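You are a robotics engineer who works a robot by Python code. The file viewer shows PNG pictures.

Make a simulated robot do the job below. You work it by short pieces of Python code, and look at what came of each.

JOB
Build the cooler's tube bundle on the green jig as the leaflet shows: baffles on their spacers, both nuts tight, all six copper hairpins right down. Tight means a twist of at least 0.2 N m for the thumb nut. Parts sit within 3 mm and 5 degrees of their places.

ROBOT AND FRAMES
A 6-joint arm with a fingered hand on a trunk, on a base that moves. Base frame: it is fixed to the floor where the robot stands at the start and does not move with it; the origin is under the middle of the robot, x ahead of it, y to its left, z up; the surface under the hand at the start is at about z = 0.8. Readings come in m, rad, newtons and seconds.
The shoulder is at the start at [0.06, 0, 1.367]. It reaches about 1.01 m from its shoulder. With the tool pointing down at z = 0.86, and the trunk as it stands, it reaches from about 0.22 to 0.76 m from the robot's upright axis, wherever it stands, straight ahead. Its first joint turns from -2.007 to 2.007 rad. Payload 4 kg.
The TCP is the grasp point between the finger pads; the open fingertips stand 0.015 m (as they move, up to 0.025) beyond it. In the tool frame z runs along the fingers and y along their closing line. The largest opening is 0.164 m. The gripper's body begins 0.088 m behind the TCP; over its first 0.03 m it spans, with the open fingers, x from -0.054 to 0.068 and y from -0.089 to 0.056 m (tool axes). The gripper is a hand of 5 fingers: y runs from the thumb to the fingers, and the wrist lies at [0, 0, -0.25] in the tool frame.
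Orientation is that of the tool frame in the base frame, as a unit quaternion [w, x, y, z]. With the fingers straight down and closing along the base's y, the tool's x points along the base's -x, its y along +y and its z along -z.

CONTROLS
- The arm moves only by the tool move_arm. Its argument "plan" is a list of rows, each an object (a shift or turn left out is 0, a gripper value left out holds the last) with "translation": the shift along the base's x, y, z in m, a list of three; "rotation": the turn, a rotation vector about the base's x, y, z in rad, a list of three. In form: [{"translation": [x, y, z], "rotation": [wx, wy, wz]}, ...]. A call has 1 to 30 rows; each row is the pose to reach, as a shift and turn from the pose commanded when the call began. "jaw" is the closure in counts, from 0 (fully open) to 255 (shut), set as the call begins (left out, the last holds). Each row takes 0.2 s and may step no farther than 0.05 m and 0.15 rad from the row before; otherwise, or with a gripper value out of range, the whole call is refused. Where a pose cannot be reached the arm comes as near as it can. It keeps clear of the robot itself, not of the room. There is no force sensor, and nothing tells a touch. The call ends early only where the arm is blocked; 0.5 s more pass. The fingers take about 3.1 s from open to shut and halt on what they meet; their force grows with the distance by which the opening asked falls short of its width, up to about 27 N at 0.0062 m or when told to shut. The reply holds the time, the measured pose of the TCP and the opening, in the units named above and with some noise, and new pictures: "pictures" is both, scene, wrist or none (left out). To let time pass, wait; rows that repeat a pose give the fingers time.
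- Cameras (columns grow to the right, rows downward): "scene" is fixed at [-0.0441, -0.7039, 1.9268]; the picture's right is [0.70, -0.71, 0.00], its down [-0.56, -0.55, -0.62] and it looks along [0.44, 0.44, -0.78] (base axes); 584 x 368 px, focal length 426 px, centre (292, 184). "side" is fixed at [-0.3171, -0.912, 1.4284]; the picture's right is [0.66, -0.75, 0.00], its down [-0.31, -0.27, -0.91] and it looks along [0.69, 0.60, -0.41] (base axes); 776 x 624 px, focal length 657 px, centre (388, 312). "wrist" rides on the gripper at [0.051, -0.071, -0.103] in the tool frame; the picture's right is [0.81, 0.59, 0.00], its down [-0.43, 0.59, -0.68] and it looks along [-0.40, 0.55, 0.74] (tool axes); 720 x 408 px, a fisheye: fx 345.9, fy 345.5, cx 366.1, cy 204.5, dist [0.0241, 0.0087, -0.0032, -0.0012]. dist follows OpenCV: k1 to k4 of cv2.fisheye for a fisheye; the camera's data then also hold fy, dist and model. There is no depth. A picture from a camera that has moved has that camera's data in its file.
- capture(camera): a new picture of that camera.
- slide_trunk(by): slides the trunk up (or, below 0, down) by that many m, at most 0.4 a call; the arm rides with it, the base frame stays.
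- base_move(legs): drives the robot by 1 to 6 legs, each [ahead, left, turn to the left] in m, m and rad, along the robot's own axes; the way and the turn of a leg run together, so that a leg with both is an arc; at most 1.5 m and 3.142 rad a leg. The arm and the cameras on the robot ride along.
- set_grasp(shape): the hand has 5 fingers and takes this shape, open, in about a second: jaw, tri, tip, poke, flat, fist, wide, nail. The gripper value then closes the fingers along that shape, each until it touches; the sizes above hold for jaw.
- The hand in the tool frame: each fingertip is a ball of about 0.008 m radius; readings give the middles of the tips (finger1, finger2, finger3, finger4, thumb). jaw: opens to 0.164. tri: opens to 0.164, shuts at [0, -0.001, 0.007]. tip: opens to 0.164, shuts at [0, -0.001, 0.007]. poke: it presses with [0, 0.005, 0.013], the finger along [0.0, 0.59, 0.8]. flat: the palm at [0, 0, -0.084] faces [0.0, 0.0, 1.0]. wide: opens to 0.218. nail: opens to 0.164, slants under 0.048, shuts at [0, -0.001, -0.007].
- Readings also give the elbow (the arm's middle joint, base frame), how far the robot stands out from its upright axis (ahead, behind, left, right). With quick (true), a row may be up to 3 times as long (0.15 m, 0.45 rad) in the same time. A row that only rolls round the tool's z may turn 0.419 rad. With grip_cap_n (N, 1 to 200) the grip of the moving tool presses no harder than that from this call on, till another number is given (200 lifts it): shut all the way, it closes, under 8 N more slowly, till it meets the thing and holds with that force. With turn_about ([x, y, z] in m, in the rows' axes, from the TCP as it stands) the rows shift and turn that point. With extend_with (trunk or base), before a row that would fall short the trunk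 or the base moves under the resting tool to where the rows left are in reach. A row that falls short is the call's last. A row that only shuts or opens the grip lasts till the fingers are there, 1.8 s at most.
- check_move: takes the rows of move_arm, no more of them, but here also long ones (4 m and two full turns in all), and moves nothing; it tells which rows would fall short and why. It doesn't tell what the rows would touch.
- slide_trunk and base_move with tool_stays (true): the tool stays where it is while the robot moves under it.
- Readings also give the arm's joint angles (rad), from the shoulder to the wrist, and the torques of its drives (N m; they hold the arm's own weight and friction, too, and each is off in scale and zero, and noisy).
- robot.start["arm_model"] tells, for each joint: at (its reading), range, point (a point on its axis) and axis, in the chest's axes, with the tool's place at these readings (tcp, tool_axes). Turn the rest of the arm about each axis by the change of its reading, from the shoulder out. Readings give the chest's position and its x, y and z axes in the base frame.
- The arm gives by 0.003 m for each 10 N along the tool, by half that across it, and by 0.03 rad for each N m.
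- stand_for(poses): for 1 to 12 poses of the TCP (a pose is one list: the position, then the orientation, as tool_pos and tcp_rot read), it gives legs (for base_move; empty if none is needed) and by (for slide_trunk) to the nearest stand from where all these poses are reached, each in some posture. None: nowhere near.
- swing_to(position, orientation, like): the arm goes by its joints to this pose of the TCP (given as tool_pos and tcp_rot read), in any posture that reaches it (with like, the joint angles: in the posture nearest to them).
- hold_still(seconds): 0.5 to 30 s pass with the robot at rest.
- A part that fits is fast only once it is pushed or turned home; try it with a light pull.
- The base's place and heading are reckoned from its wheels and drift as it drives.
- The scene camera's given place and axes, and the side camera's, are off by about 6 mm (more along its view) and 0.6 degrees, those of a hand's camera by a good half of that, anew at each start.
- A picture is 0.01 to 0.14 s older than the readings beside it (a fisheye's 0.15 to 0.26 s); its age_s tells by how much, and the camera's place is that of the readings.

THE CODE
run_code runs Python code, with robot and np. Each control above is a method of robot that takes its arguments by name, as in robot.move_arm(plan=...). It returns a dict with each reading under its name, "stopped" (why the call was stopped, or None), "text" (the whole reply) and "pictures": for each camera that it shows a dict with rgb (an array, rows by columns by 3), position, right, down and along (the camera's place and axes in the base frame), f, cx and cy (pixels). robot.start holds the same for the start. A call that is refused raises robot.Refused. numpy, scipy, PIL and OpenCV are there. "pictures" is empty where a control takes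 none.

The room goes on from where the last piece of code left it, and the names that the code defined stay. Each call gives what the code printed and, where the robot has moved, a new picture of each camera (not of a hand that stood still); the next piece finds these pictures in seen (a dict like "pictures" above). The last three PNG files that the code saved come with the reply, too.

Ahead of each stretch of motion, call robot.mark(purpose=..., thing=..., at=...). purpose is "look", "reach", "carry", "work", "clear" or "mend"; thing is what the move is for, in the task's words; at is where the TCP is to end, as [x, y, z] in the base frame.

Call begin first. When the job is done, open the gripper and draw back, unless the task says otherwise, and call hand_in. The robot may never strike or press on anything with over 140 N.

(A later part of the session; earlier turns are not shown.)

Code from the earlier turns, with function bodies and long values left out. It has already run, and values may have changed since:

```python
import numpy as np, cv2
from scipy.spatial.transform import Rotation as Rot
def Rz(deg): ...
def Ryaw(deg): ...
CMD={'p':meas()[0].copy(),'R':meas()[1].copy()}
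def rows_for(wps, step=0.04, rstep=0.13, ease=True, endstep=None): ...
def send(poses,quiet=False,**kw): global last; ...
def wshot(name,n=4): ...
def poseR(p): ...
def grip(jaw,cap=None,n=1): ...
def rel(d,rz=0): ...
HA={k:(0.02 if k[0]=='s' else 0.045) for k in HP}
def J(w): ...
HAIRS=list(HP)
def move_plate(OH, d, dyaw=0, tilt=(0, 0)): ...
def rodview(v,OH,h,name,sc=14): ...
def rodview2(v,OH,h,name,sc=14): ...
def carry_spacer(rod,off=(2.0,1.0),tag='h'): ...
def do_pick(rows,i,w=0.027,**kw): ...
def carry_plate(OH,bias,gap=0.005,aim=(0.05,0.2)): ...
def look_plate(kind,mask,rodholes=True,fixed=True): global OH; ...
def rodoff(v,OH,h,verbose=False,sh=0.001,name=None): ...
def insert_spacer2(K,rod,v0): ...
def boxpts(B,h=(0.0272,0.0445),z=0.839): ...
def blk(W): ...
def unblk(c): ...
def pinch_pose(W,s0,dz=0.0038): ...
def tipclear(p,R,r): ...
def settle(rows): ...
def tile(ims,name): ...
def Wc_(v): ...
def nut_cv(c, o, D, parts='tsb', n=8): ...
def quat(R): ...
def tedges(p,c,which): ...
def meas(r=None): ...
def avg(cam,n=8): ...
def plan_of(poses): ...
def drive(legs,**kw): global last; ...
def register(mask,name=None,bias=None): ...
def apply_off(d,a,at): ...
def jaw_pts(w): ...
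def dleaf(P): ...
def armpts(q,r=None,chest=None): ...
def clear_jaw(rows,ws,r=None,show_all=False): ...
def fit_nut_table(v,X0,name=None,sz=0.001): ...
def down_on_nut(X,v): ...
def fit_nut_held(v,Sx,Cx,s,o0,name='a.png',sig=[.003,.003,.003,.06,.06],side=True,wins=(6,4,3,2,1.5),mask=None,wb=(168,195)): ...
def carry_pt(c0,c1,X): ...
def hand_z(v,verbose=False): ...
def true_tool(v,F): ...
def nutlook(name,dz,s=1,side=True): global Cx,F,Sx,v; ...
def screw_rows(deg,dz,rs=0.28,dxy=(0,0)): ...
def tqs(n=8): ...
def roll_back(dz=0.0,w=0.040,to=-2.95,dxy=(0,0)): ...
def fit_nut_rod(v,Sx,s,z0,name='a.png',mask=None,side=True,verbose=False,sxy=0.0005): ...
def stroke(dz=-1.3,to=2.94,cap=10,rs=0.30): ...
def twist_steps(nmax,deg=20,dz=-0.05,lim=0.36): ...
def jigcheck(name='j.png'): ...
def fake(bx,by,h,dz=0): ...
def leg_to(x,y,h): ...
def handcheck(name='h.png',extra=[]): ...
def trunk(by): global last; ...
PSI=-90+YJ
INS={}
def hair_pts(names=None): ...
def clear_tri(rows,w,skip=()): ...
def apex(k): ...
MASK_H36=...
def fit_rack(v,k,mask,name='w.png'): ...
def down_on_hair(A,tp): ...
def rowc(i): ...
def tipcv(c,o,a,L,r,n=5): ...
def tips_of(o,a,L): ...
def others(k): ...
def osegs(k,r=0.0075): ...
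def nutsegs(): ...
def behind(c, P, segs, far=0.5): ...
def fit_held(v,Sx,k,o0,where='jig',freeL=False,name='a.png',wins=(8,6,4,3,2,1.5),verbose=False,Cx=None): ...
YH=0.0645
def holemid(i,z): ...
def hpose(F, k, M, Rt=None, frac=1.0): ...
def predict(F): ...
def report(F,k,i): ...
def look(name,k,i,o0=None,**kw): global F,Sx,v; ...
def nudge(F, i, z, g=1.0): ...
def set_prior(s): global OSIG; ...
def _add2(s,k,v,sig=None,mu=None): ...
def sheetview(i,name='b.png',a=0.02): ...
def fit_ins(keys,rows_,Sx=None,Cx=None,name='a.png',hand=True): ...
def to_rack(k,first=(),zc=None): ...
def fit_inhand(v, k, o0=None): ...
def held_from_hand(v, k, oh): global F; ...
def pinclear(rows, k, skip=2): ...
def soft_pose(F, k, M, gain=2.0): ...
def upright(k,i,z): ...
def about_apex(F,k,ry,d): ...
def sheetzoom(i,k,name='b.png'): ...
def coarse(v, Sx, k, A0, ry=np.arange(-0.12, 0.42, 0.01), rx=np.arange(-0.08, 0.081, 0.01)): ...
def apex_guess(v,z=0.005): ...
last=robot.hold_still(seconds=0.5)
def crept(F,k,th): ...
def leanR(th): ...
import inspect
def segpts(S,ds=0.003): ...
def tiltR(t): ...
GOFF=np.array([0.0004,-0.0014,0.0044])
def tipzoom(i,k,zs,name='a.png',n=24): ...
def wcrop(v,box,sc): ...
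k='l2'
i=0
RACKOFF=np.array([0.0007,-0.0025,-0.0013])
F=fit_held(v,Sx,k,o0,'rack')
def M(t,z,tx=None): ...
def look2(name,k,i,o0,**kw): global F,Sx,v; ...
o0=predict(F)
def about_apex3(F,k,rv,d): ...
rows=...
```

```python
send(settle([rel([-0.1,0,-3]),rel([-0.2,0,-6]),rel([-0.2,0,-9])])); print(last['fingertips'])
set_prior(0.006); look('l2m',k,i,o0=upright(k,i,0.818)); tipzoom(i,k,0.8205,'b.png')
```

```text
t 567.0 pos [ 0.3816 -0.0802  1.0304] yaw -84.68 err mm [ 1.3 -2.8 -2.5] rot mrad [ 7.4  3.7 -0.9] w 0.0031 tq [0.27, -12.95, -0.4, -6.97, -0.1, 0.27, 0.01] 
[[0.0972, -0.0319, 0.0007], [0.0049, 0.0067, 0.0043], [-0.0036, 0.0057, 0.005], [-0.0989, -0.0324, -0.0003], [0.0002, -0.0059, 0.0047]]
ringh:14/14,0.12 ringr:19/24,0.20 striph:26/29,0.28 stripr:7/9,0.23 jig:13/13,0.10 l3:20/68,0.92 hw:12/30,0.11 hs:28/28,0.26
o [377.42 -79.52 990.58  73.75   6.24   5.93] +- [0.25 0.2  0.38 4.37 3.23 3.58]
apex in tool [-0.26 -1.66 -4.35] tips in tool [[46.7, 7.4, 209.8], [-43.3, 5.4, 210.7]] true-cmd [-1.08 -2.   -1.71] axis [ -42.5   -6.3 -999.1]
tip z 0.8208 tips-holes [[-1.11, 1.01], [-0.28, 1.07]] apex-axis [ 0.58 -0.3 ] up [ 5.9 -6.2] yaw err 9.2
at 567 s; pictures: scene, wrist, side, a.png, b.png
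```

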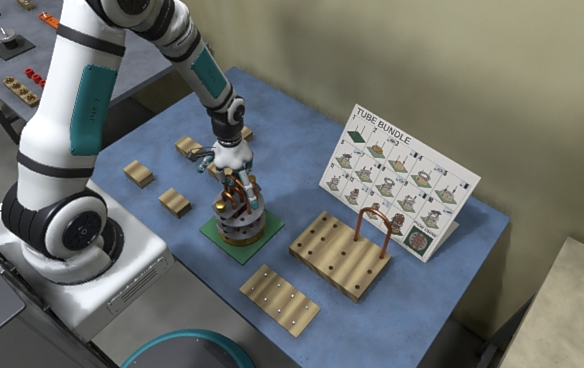

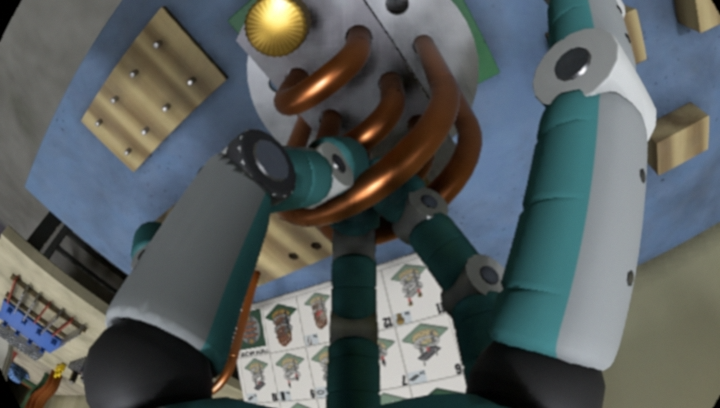

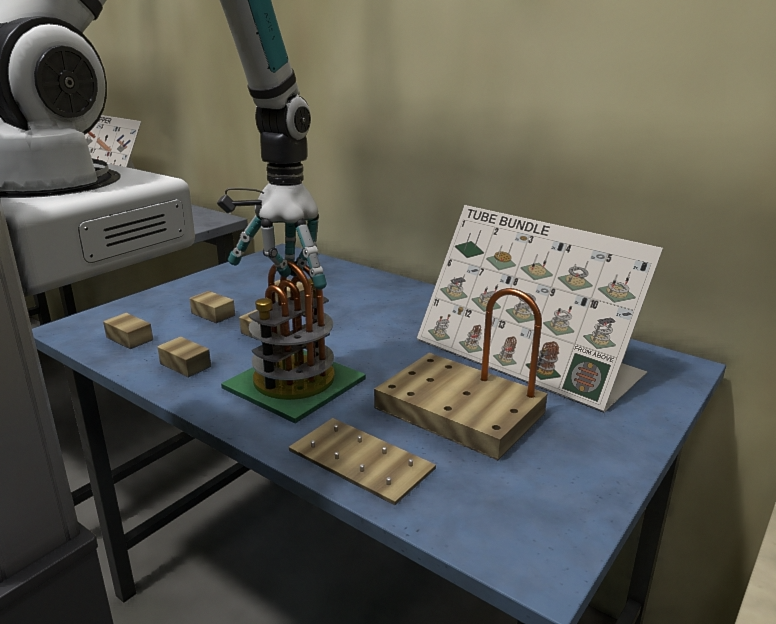

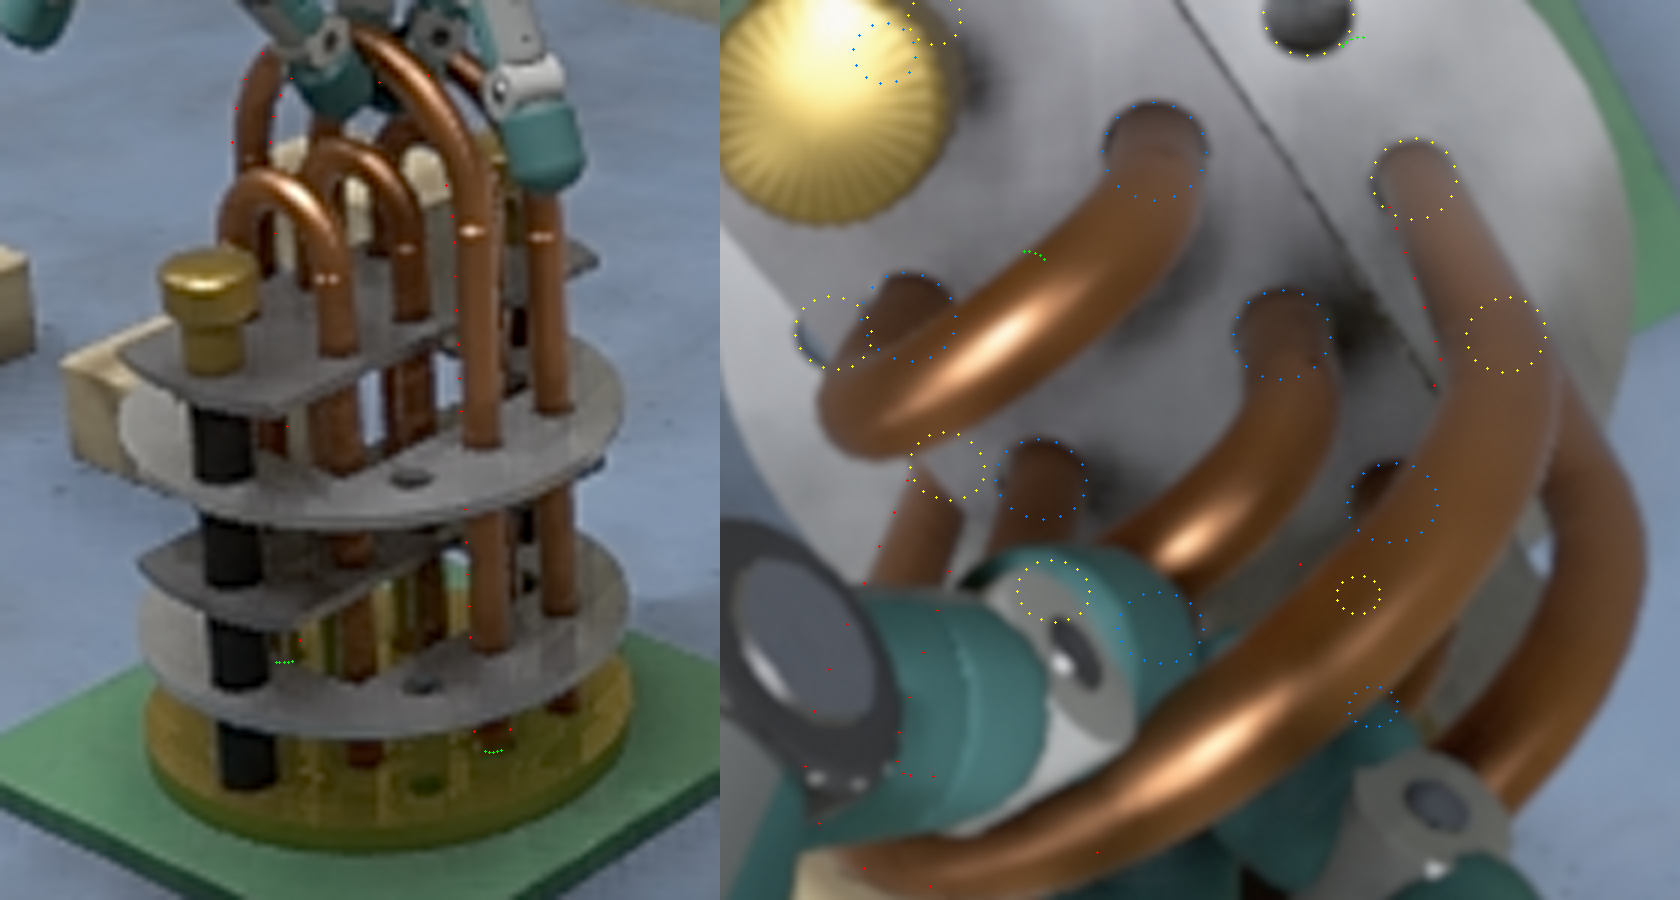

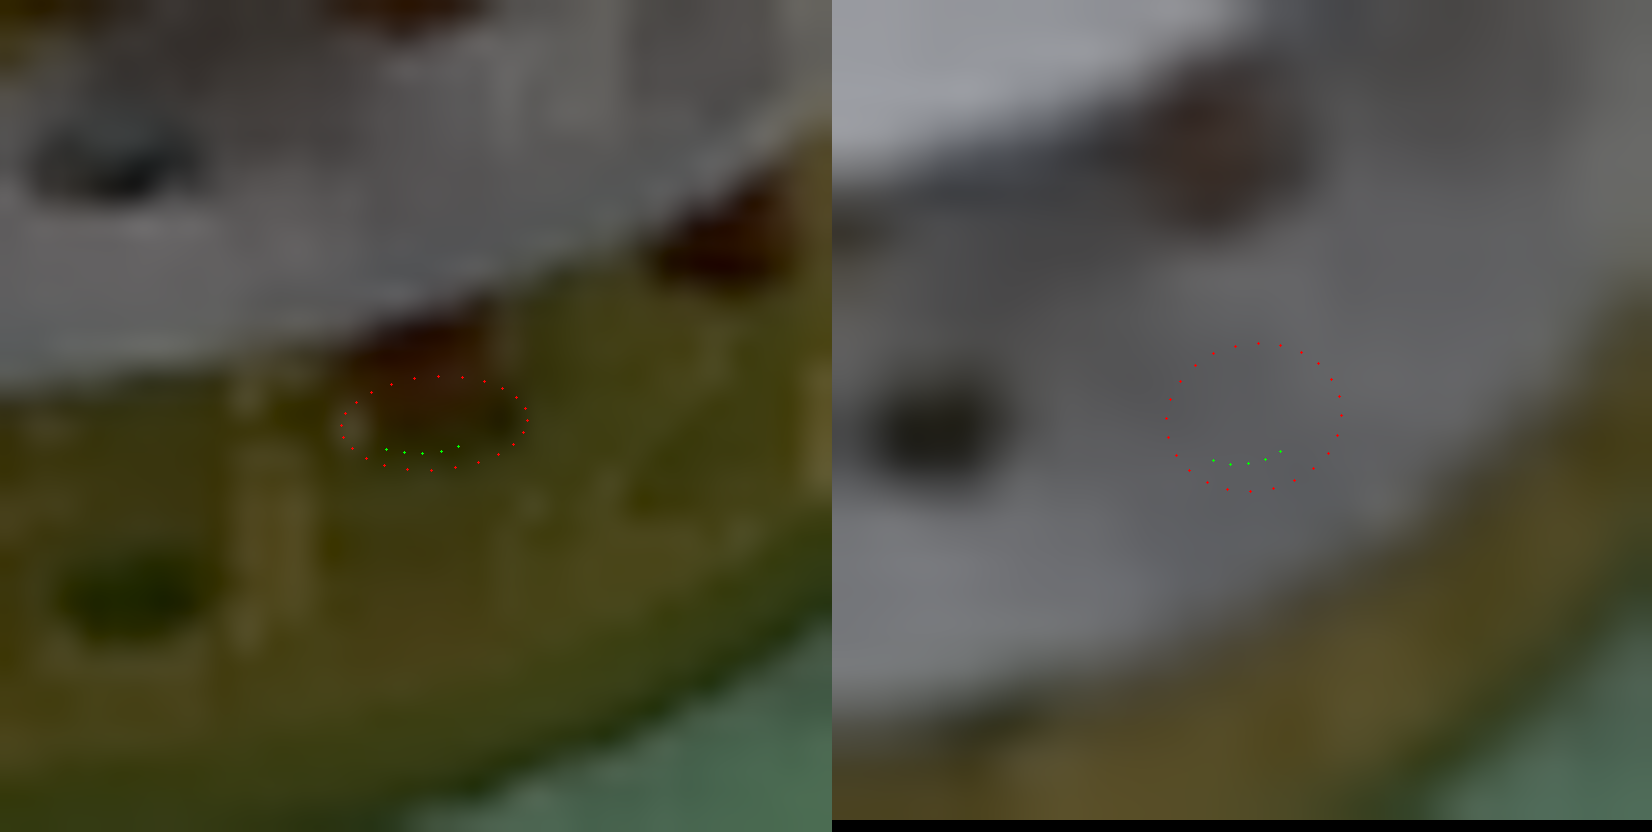

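```python
send([rel([-0.4,0,0]),rel([-0.8,0,0.3]),rel([-0.8,0,0.6])],jaw=J(0.014)); print(last['fingertips'])
INS['l2']=upright('l2',0,0.8108)
set_prior(0.006); look('l2n',k,i,o0=upright(k,i,0.8125)); tipzoom(i,k,0.8205,'b.png')
```

```text
t 568.7 pos [ 0.3795 -0.0806  1.0324] yaw -84.68 err mm [ 0.  -3.2 -1.1] rot mrad [ 8.9  2.3 -0.9] w 0.0146 tq [0.72, -12.62, -0.57, -6.3, 0.01, 0.2, -0.11] 
[[0.1105, -0.0359, -0.0089], [0.0094, 0.0132, 0.0076], [-0.0089, 0.0121, 0.0068], [-0.111, -0.0361, -0.0087], [0.0007, -0.0151, 0.0063]]
ringh:14/15,0.23 ringr:19/24,0.17 striph:27/29,0.15 stripr:10/11,0.15 jig:14/14,0.15 l3:20/68,0.37 hw:11/28,0.22 hs:23/26,0.12
o [377.02 -80.16 981.47  58.77   2.18  -0.87] +- [0.34 0.21 0.53 5.29 4.06 3.65]
apex in tool [-0.15 -1.43  5.02] tips in tool [[45.6, 9.0, 219.4], [-44.3, 5.5, 219.9]] true-cmd [-0.83 -2.53 -2.05] axis [ -38.9   -5.5 -999.2]
tip z 0.8117 tips-holes [[0.32, -0.28], [-0.19, -0.31]] apex-axis [-0.12 -0.76] up [-0.9 -2.2] yaw err -5.7
at 569 s; pictures: scene, wrist, side, a.png, b.png
```

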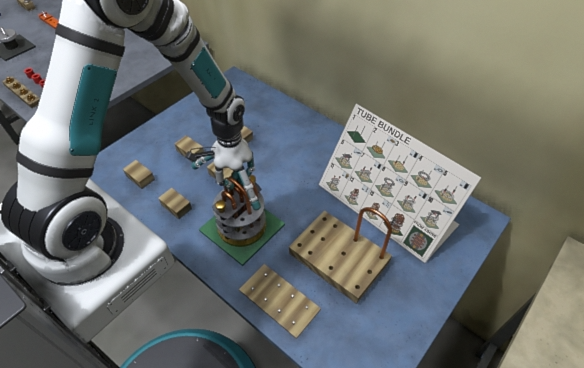

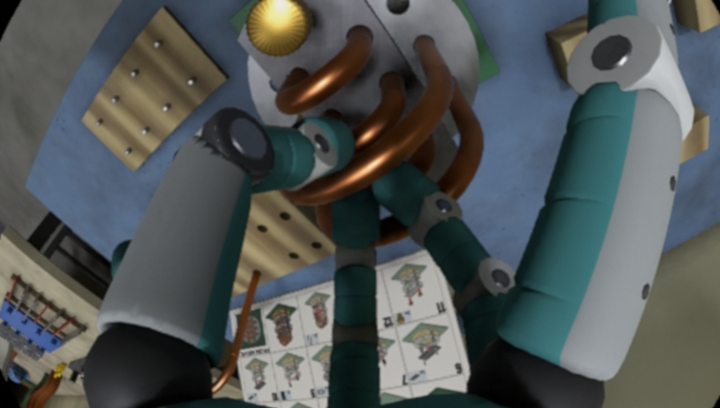

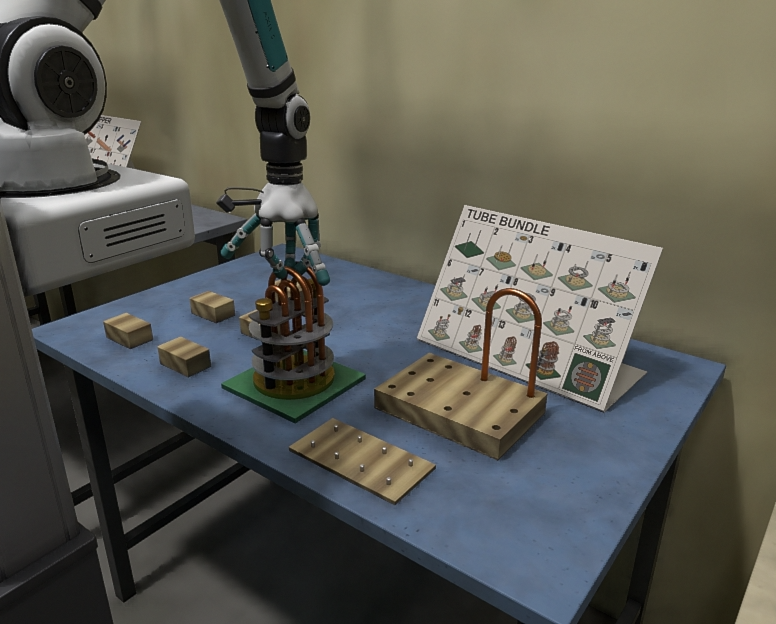

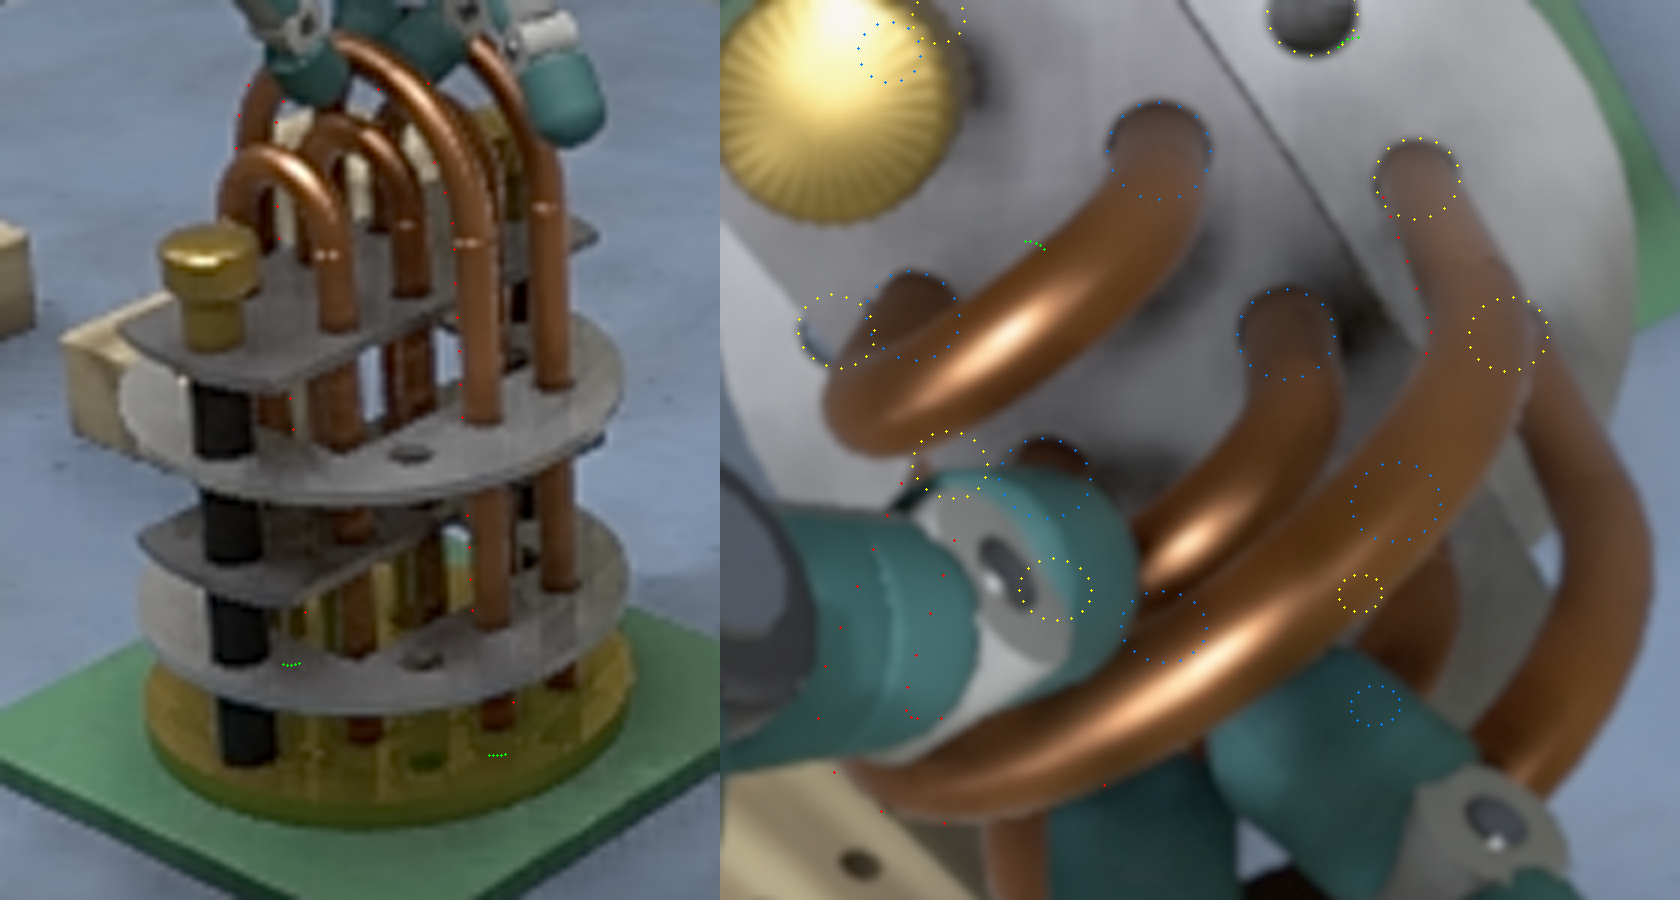

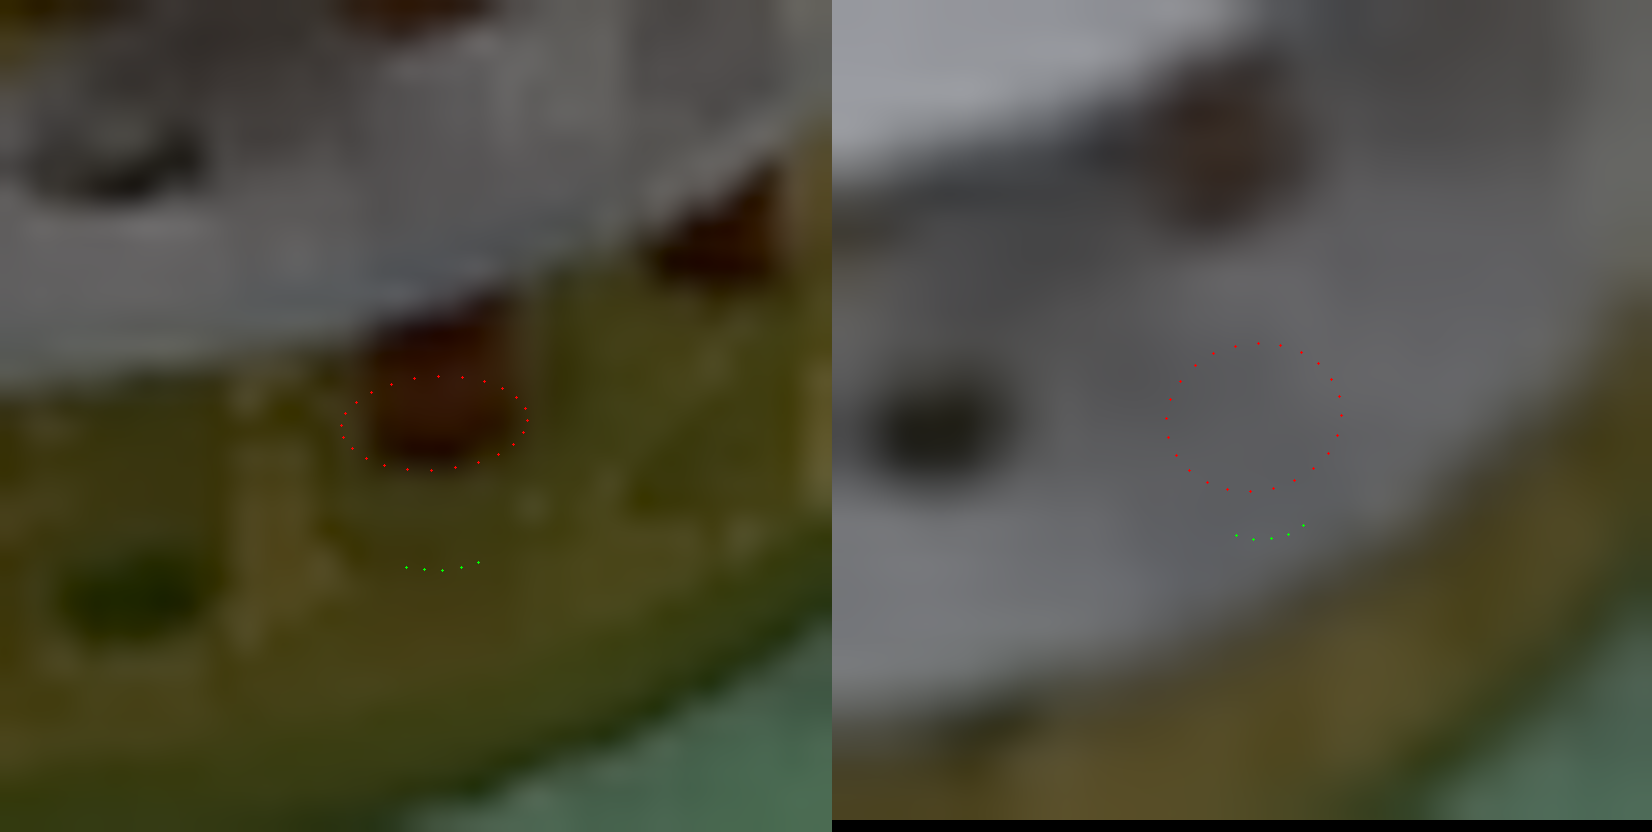

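```python
HAIRS.remove('l2')
rows=[rel([0,0,5]),rel([0,0,15]),rel([0,-1,27])]
robot.mark(purpose='clear',thing='large copper hairpin',at=rows[-1][0].tolist())
send(rows)
k='l3'; i=-1
A=apex(k); H=A-Ryaw(PSI)@GOFF-RACKOFF+[0,0,0.030]; p0=CMD['p']; d=H-p0; d[2]=0; u=d/np.linalg.norm(d); zc=1.074
rows=settle(rows_for([(np.r_[(p0+u*0.03)[:2],zc],Ryaw(PSI),0.026),(np.r_[(H-u*0.015)[:2],zc-0.004],Ryaw(PSI)),(H,Ryaw(PSI),0.014)],step=0.038,rstep=0.1)); print(len(rows))
clear_tri(rows,0.036); clear_tri([(H+RACKOFF-[0,0,0.030],Ryaw(PSI))],0.036,skip=(k,))
robot.mark(purpose='reach',thing='large copper hairpin',at=(H-[0,0,0.03]).tolist())
send(rows,jaw=J(0.036))
v=wshot('l3a'); F,A,tp,tR=fit_rack(v,k,MASK_H36)
Fi=fit_ins(['s1','s2','s3','l1','l2'],[1,0,-1,1,0],hand=False)
```

```text
t 569.7 pos [ 0.3789 -0.0797  1.058 ] yaw -84.68 err mm [-0.6 -1.3 -2.5] rot mrad [ 7.4  3.7 -0.9] w 0.0145 tq [0.05, -12.68, -0.19, -6.47, -0.07, 0.29, -0.02] 
15
{'leaf': (176.0, 14), 'stack': (92.6, 0), 'nuts': (64.6, 0), 'hair': (23.4, 14)}
{'leaf': (160.3, 0), 'stack': (202.8, 0), 'nuts': (231.0, 0)}
t 573.7 pos [ 0.5712 -0.4177  1.0516] yaw -86.06 err mm [ 0.2 -1.8 -2.2] rot mrad [8.5 0.3 1.7] w 0.0371 tq [-0.81, -19.41, -0.67, -10.1, -0.1, 0.05, -0.03] 
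l3:42/67,0.24
n [-2.94 -1.36 -0.48  0.    0.56  0.46] +- [3.07 2.81 3.27 0.71 0.67 1.15]
hr [5.57] +- [0.06]
apex [ 0.5702 -0.4181  1.0181] apex-tool [ -2.1    0.38 -33.3 ] true-cmd [ 1.39 -2.62 -2.41] hair yaw 3.735613056464712 tilt [2.0748 1.5367] tool yaw -86.10953084985191 axis [  -1.5743    5.8107 -999.9819]
s1s:18/19,0.13 s1c:23/29,0.75 s2s:15/15,0.15 s2c:30/34,0.40 s3s:9/10,0.12 s3c:36/38,0.30 l1s:36/40,0.13 l1c:34/38,0.52 l2s:25/25,0.08 l2c:30/36,0.28
hr [5.53] +- [0.08]
s1 [407.23 -77.73 981.23  66.28   0.17   0.39] +- [0.53 0.61 0.57 9.   3.99 3.95]
s2 [376.73 -79.15 981.25  68.33   0.06   0.13] +- [0.51 0.61 0.77 8.92 3.98 3.95]
s3 [346.8  -81.13 981.16  63.82   0.04   0.11] +- [0.51 0.64 1.21 9.28 3.99 3.97]
l1 [406.45 -77.09 980.81  62.19   0.09   0.06] +- [0.5  0.57 0.41 5.26 3.98 3.83]
l2 [377.25 -79.65 980.57  65.01   0.1    0.53] +- [0.5  0.61 0.47 5.53 3.99 3.84]
at 574 s; pictures: scene, wrist, side, w.png, a.png
```

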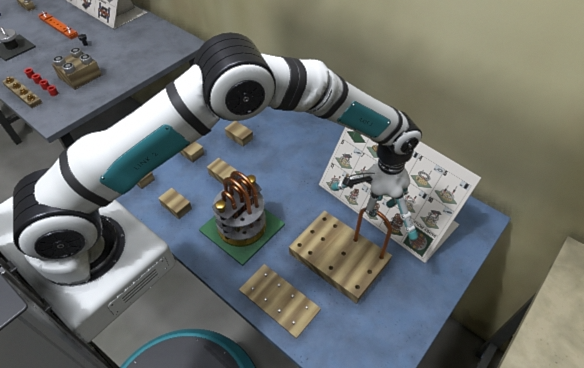

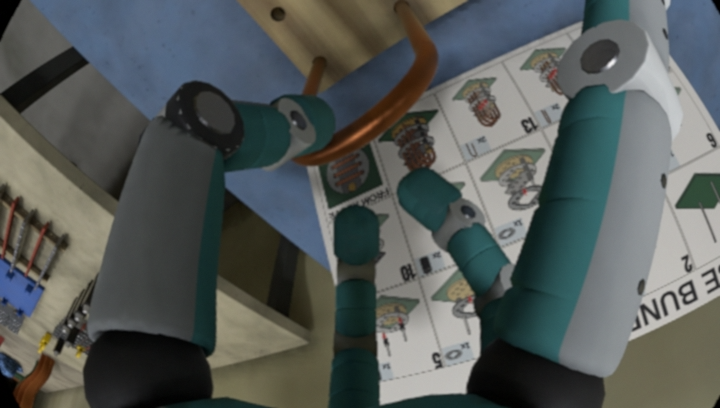

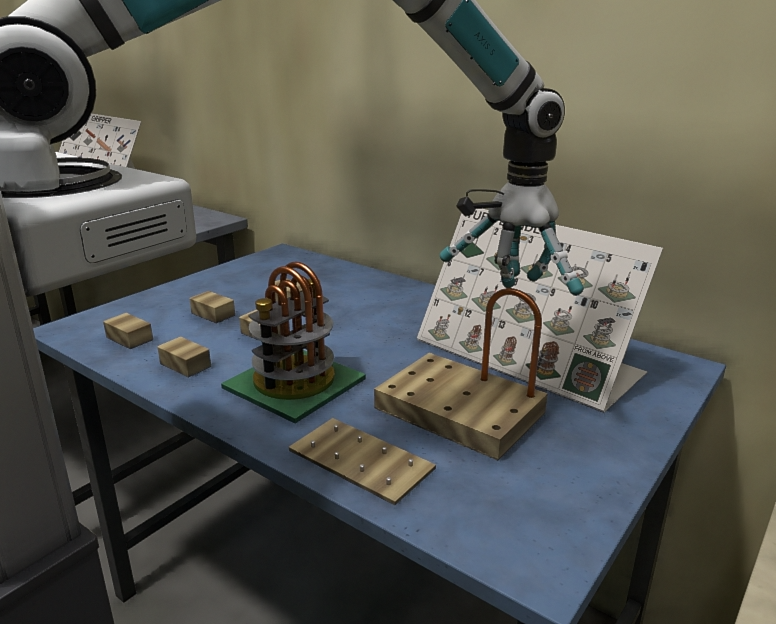

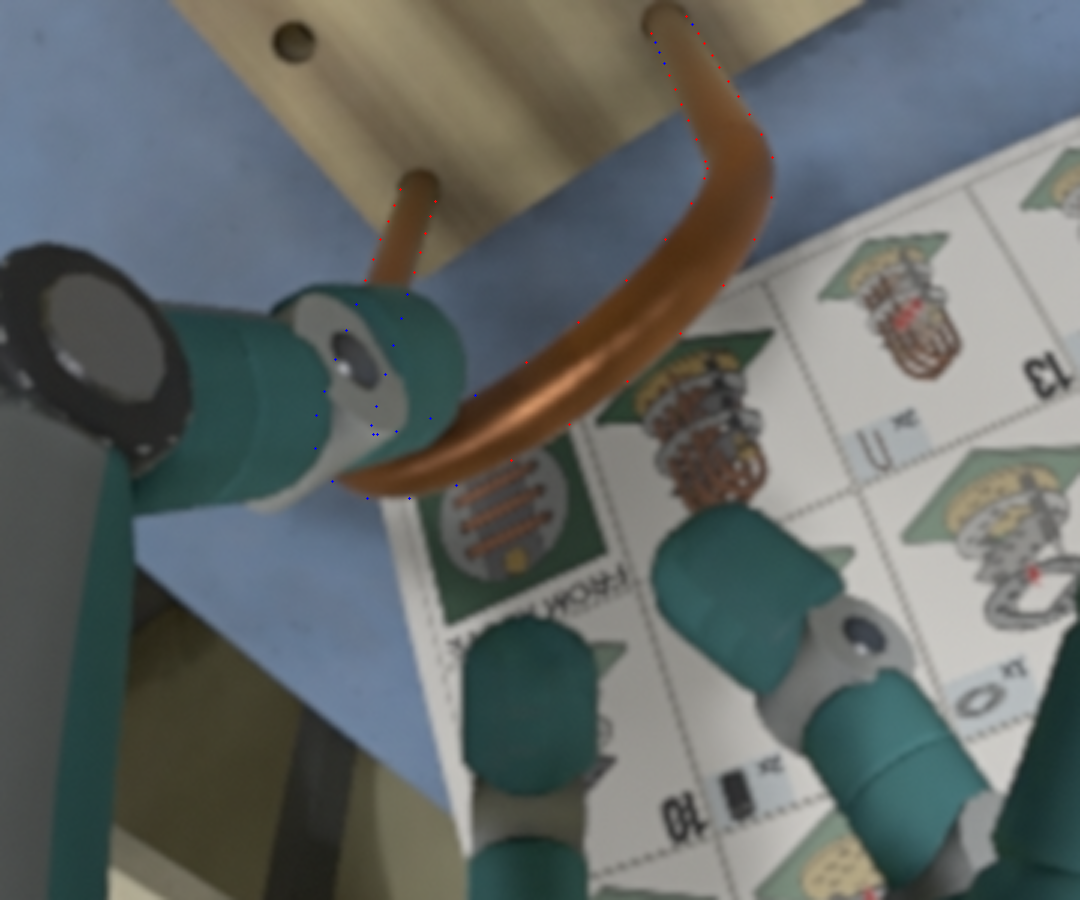

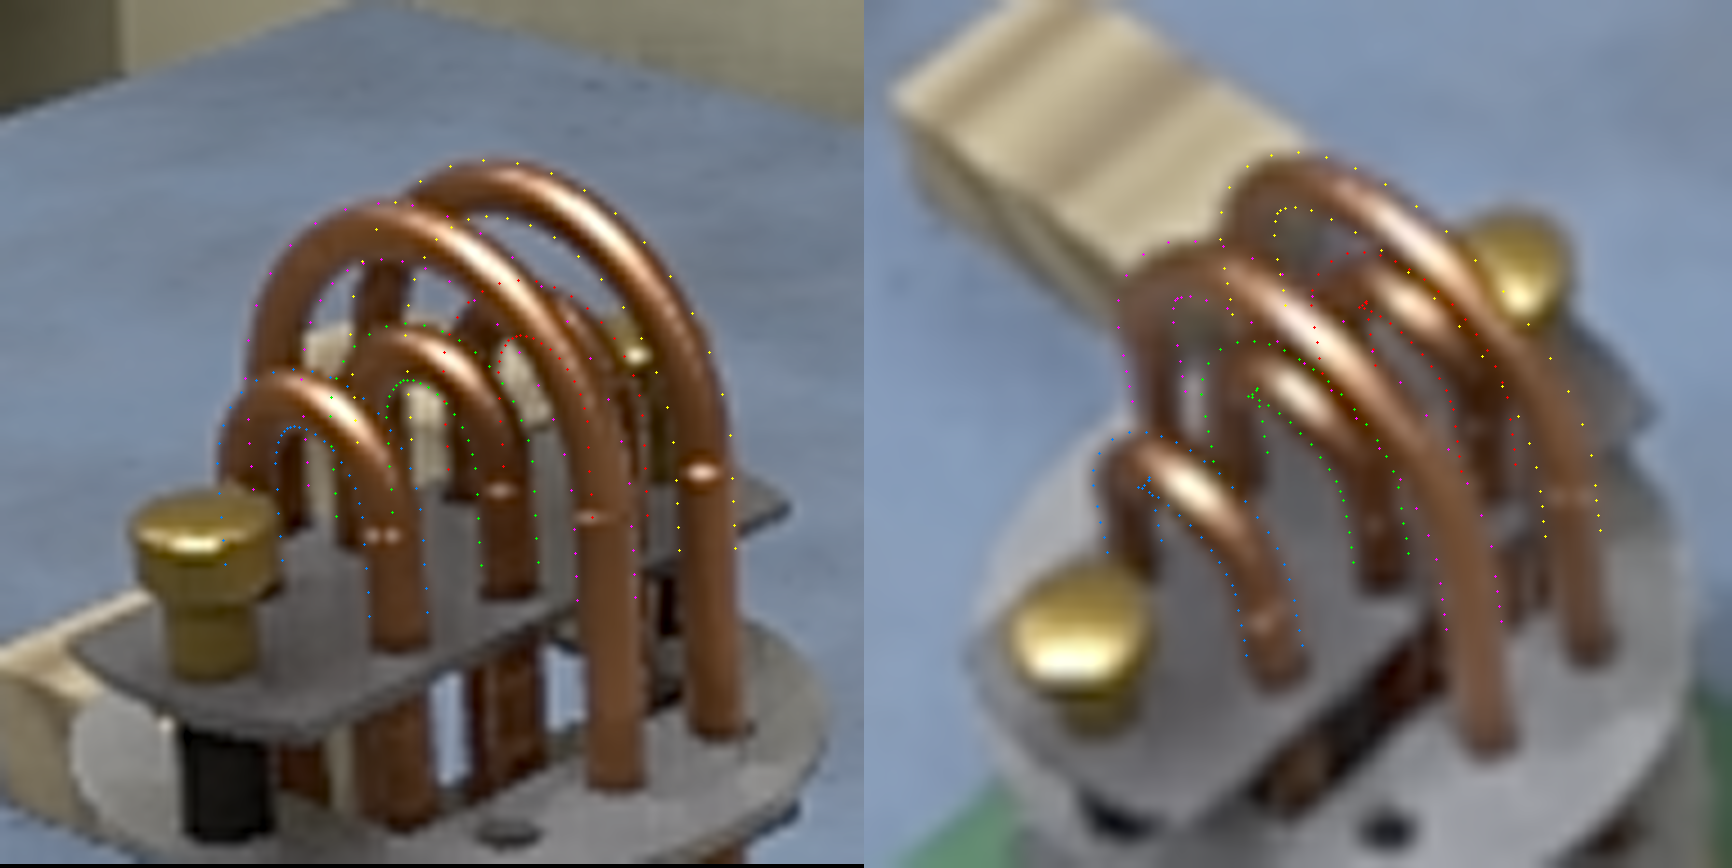

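```python
T=CMD['p']+(A-CMD['R']@GOFF-tp); T[2]=1.0233; T[0]+=0.0002; R=CMD['R']; print(T)
send(settle(rows_for([(T+[0,0,0.014],R),(T,R,0.009)],step=0.014)))
v=wshot('l3b'); F,A,tp,tR=fit_rack(v,k,MASK_H36,name=None); ain=tR.T@(A-tp)*1e3; print('apex in tool',ain)
assert abs(ain[0])<2 and abs(ain[1]+1.4)<1.5 and 2<ain[2]<6.3
grip(255,cap=13)
assert 0.005<last['gripper_width']<0.013
rows=rows_for([rel([0,0,12])+(0.006,),rel([0,0,45])+(0.012,),rel([-8,10,90])+(0.02,)])
robot.mark(purpose='carry',thing='large copper hairpin',at=holemid(-1,1.031).tolist())
send(rows)
v=wshot('l3d',6); Sx=avg('side',12); set_prior(0.03)
o0=coarse(v,Sx,k,apex_guess(v,0.002)); print(o0)
```

```text
[ 0.5705 -0.4158  1.0233]
t 575.0 pos [ 0.5714 -0.4175  1.022 ] yaw -86.06 err mm [ 0.9 -1.7 -1.3] rot mrad [8.5 0.3 1.7] w 0.0371 tq [-0.35, -18.82, -0.32, -10.67, -0.08, 0.16, -0.03] 
l3:46/68,0.15
n [-2.37 -1.53 -1.18  0.12 -0.07 -1.31] +- [2.76 2.67 2.94 0.58 0.58 0.48]
hr [5.72] +- [0.04]
apex [ 0.5703 -0.4182  1.0181] apex-tool [-0.08 -1.5  -4.51] true-cmd [-0.1  -0.87 -0.73] hair yaw 3.7130646931927345 tilt [2.4415 1.4414] tool yaw -86.02375728164174 axis [   0.4197    7.1208 -999.9746]
apex in tool [-1.5189 -0.1919  4.501 ]
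t 576.7 pos [ 0.5702 -0.4166  1.0214] yaw -86.06 err mm [-0.3 -0.8 -1.9] rot mrad [8.5 0.3 1.7] w 0.0064 tq [0.55, -20.08, -0.48, -10.99, 0.04, 0.06, -0.05] 
tips [[0.1093, -0.0343, -0.0082], [0.0062, 0.0081, 0.0068], [-0.0063, 0.0081, 0.0068], [-0.1099, -0.0366, -0.0084], [-0.0002, -0.0122, 0.007]] radii [0.1146 0.0102 0.0103 0.1158 0.0122]
t 579.0 pos [ 0.5644 -0.4074  1.1116] yaw -86.06 err mm [ 1.9 -1.5 -1.7] rot mrad [8.5 0.3 1.7] w 0.0058 tq [0.51, -18.31, -0.23, -12.26, 0.05, 0.16, -0.17] 
coarse [ 0.735 -0.     0.01 ]
[ 0.5618 -0.4082  1.0633  0.0645 -0.0006  0.01  ]
at 579 s; pictures: scene, wrist, side
```

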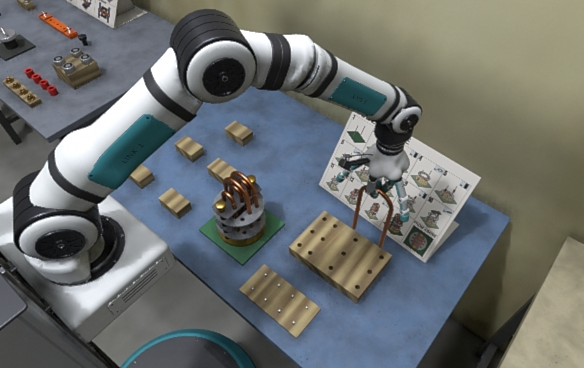

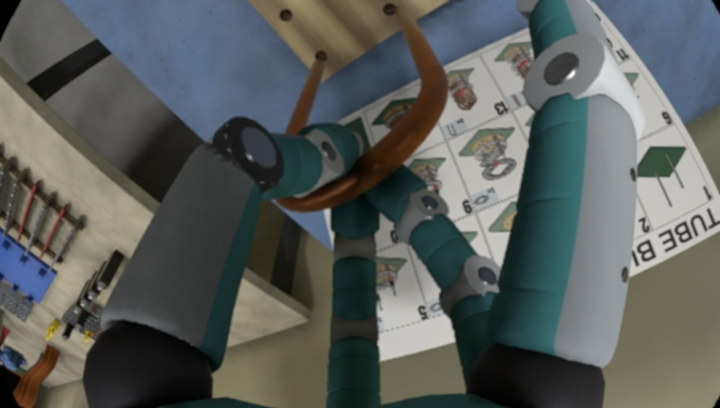

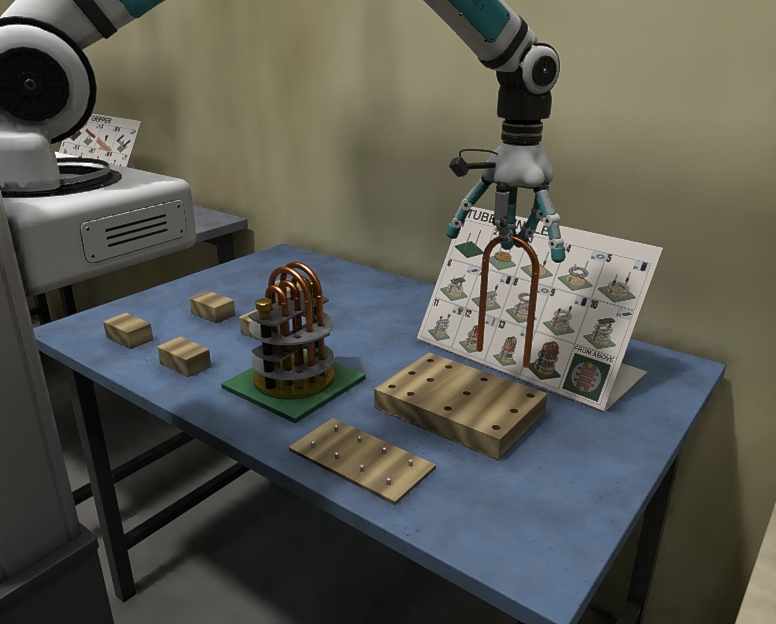

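```python
src=inspect.getsource(fit_held).replace("with contextlib.redirect_stdout(io.StringIO()) as buf: F.solve((6,4,3,2,1.5),thr=4,free=['n','dr'])","if where=='jig' or others(k):\n        with contextlib.redirect_stdout(io.StringIO()) as buf: F.solve((6,4,3,2,1.5),thr=4,free=['n','dr'])")
exec(src)
F=fit_held(v,Sx,k,o0,'rack'); F.cmd=(CMD['p'].copy(),CMD['R'].copy()); report(F,k,i)
```

```text
hw:68/92,0.16 hs:86/87,0.12 ts:10/10,0.05
o [ 562.22 -408.47 1064.47   49.57    5.08  -10.51] +- [0.85 0.55 0.51 3.12 1.73 2.36]
apex in tool [-1.59 -2.11  1.38] tips in tool [[42.0, 0.9, 216.4], [-48.0, -0.7, 215.8]] true-cmd [ 1.28 -1.15 -2.44] axis [  -0.2   10.8 -999.9]
tip z 0.8947 tips-holes [[217.51, -326.14], [216.18, -326.21]] apex-axis [ 214.59 -327.26] up [-10.5  -5.1] yaw err -14.9
at 579 s; pictures: a.png
```

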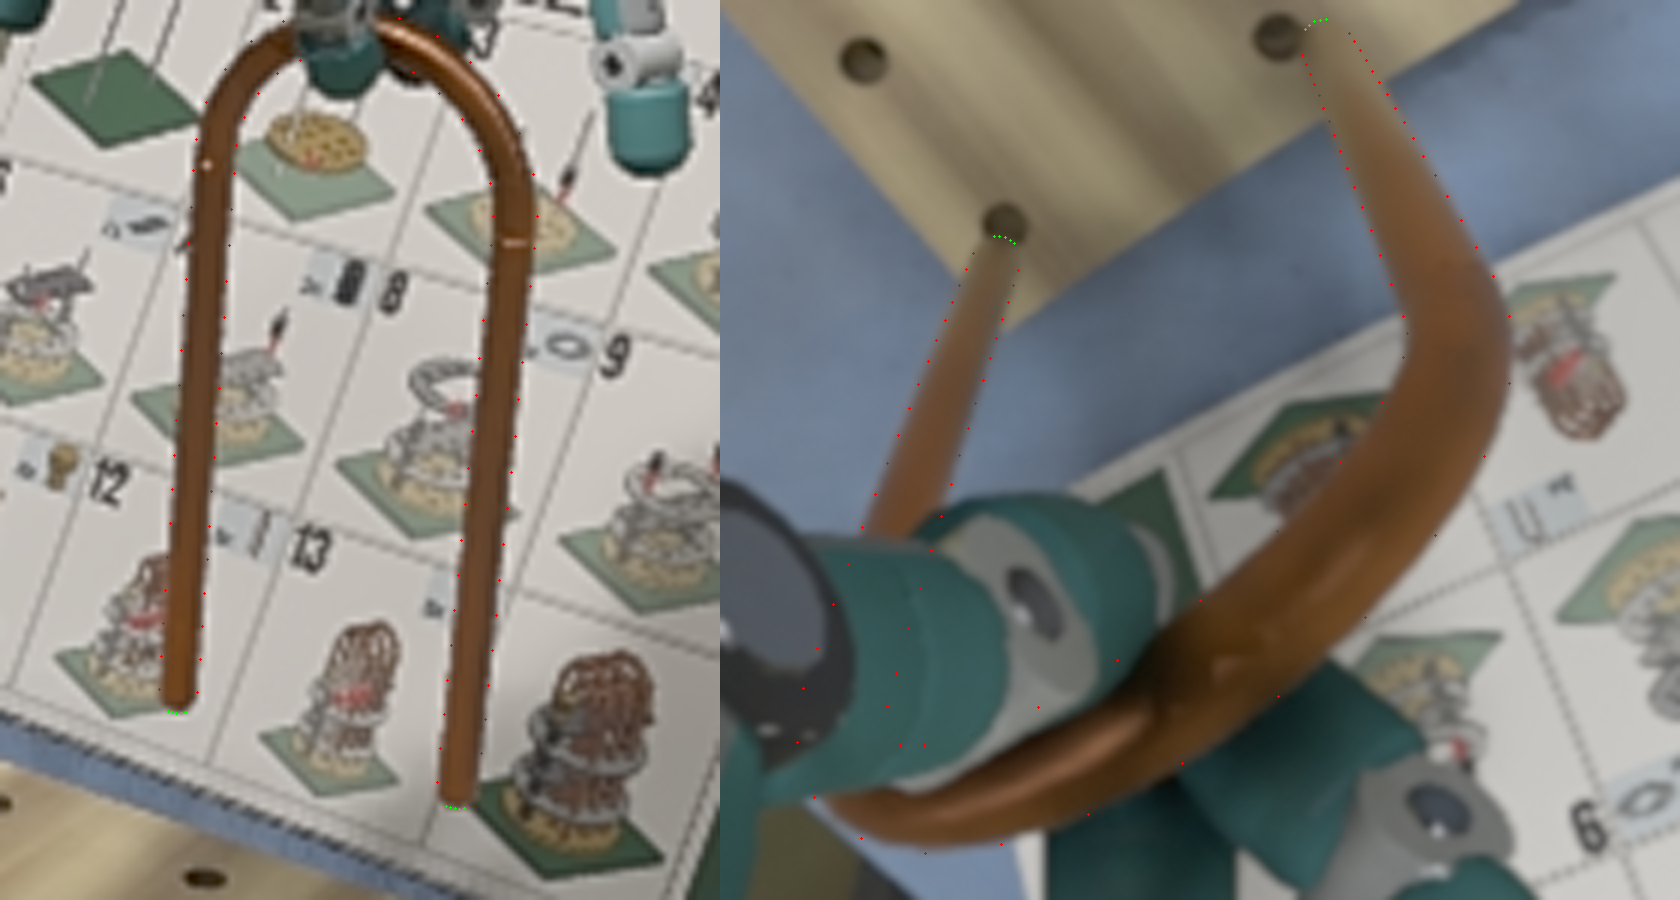

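```python
Hm=holemid(i,0); M0=tips_of(F.par['o'],HA[k],F.par['L'][0]).mean(0)
def M(t,z,tx=None):
    tx=t if tx is None else tx
    return np.array([M0[0]+(Hm[0]-M0[0])*tx,M0[1]+(Hm[1]-M0[1])*t,z])
wps=[hpose(F,k,M(0.08,0.93,0.12),frac=0.2),hpose(F,k,M(0.3,0.99,0.48),frac=0.5),hpose(F,k,M(0.55,1.02,0.85),frac=0.8),hpose(F,k,M(0.75,1.027,0.99)),hpose(F,k,M(0.96,1.024,1))+(0.024,),hpose(F,k,M(1,1.004))+(0.016,),hpose(F,k,M(1,0.965))+(0.016,)]
rows=settle(rows_for(wps,step=0.032,rstep=0.05)); print(len(rows)); pinclear(rows,k)
send(rows)
set_prior(0.03); v=wshot('l3e',6); Sx=avg('side',12); o0=predict(F); o1=coarse(v,Sx,k,apex_guess(v,0.001),ry=np.arange(-0.1,0.1,0.01)); print(o0,o1)
look('l3e',k,i,o0=0.5*(o0+o1))
```

```text
22
pin {'hair': (13.8, 13), 'nuts': (34.9, 17), 'stack': (8.3, 21), 'leaf': (147.3, 0)}
t 584.4 pos [ 0.3493 -0.0806  1.1802] yaw -85.17 err mm [ 1.4 -2.  -3.3] rot mrad [6.2 2.3 2.3] w 0.0062 tq [0.5, -9.07, -0.48, -10.65, -0.1, 0.22, -0.08] 
coarse [ 0.589 -0.01  -0.01 ]
[ 0.3472 -0.0814  1.1347  0.0645  0.     -0.    ] [ 0.3482 -0.0796  1.135   0.0645 -0.0093 -0.0106]
ringh:17/18,0.25 ringr:20/22,0.27 striph:29/29,0.09 stripr:13/14,0.24 jig:21/21,0.15 hw:40/63,0.14 hs:61/62,0.19
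o [ 345.47  -81.26 1135.45  102.29   -8.43  -24.86] +- [0.3  0.31 0.5  2.95 2.17 1.75]
apex in tool [-0.13 -3.44 -0.54] tips in tool [[41.6, 4.6, 214.8], [-48.4, 6.1, 213.3]] true-cmd [-0.12 -1.93 -3.7 ] axis [ -17.2    3.4 -999.8]
tip z 0.9657 tips-holes [[0.84, -1.41], [4.21, -1.12]] apex-axis [-2.81  0.55] up [-24.9   8.4] yaw err 37.8
at 584 s; pictures: scene, wrist, side, a.png
```

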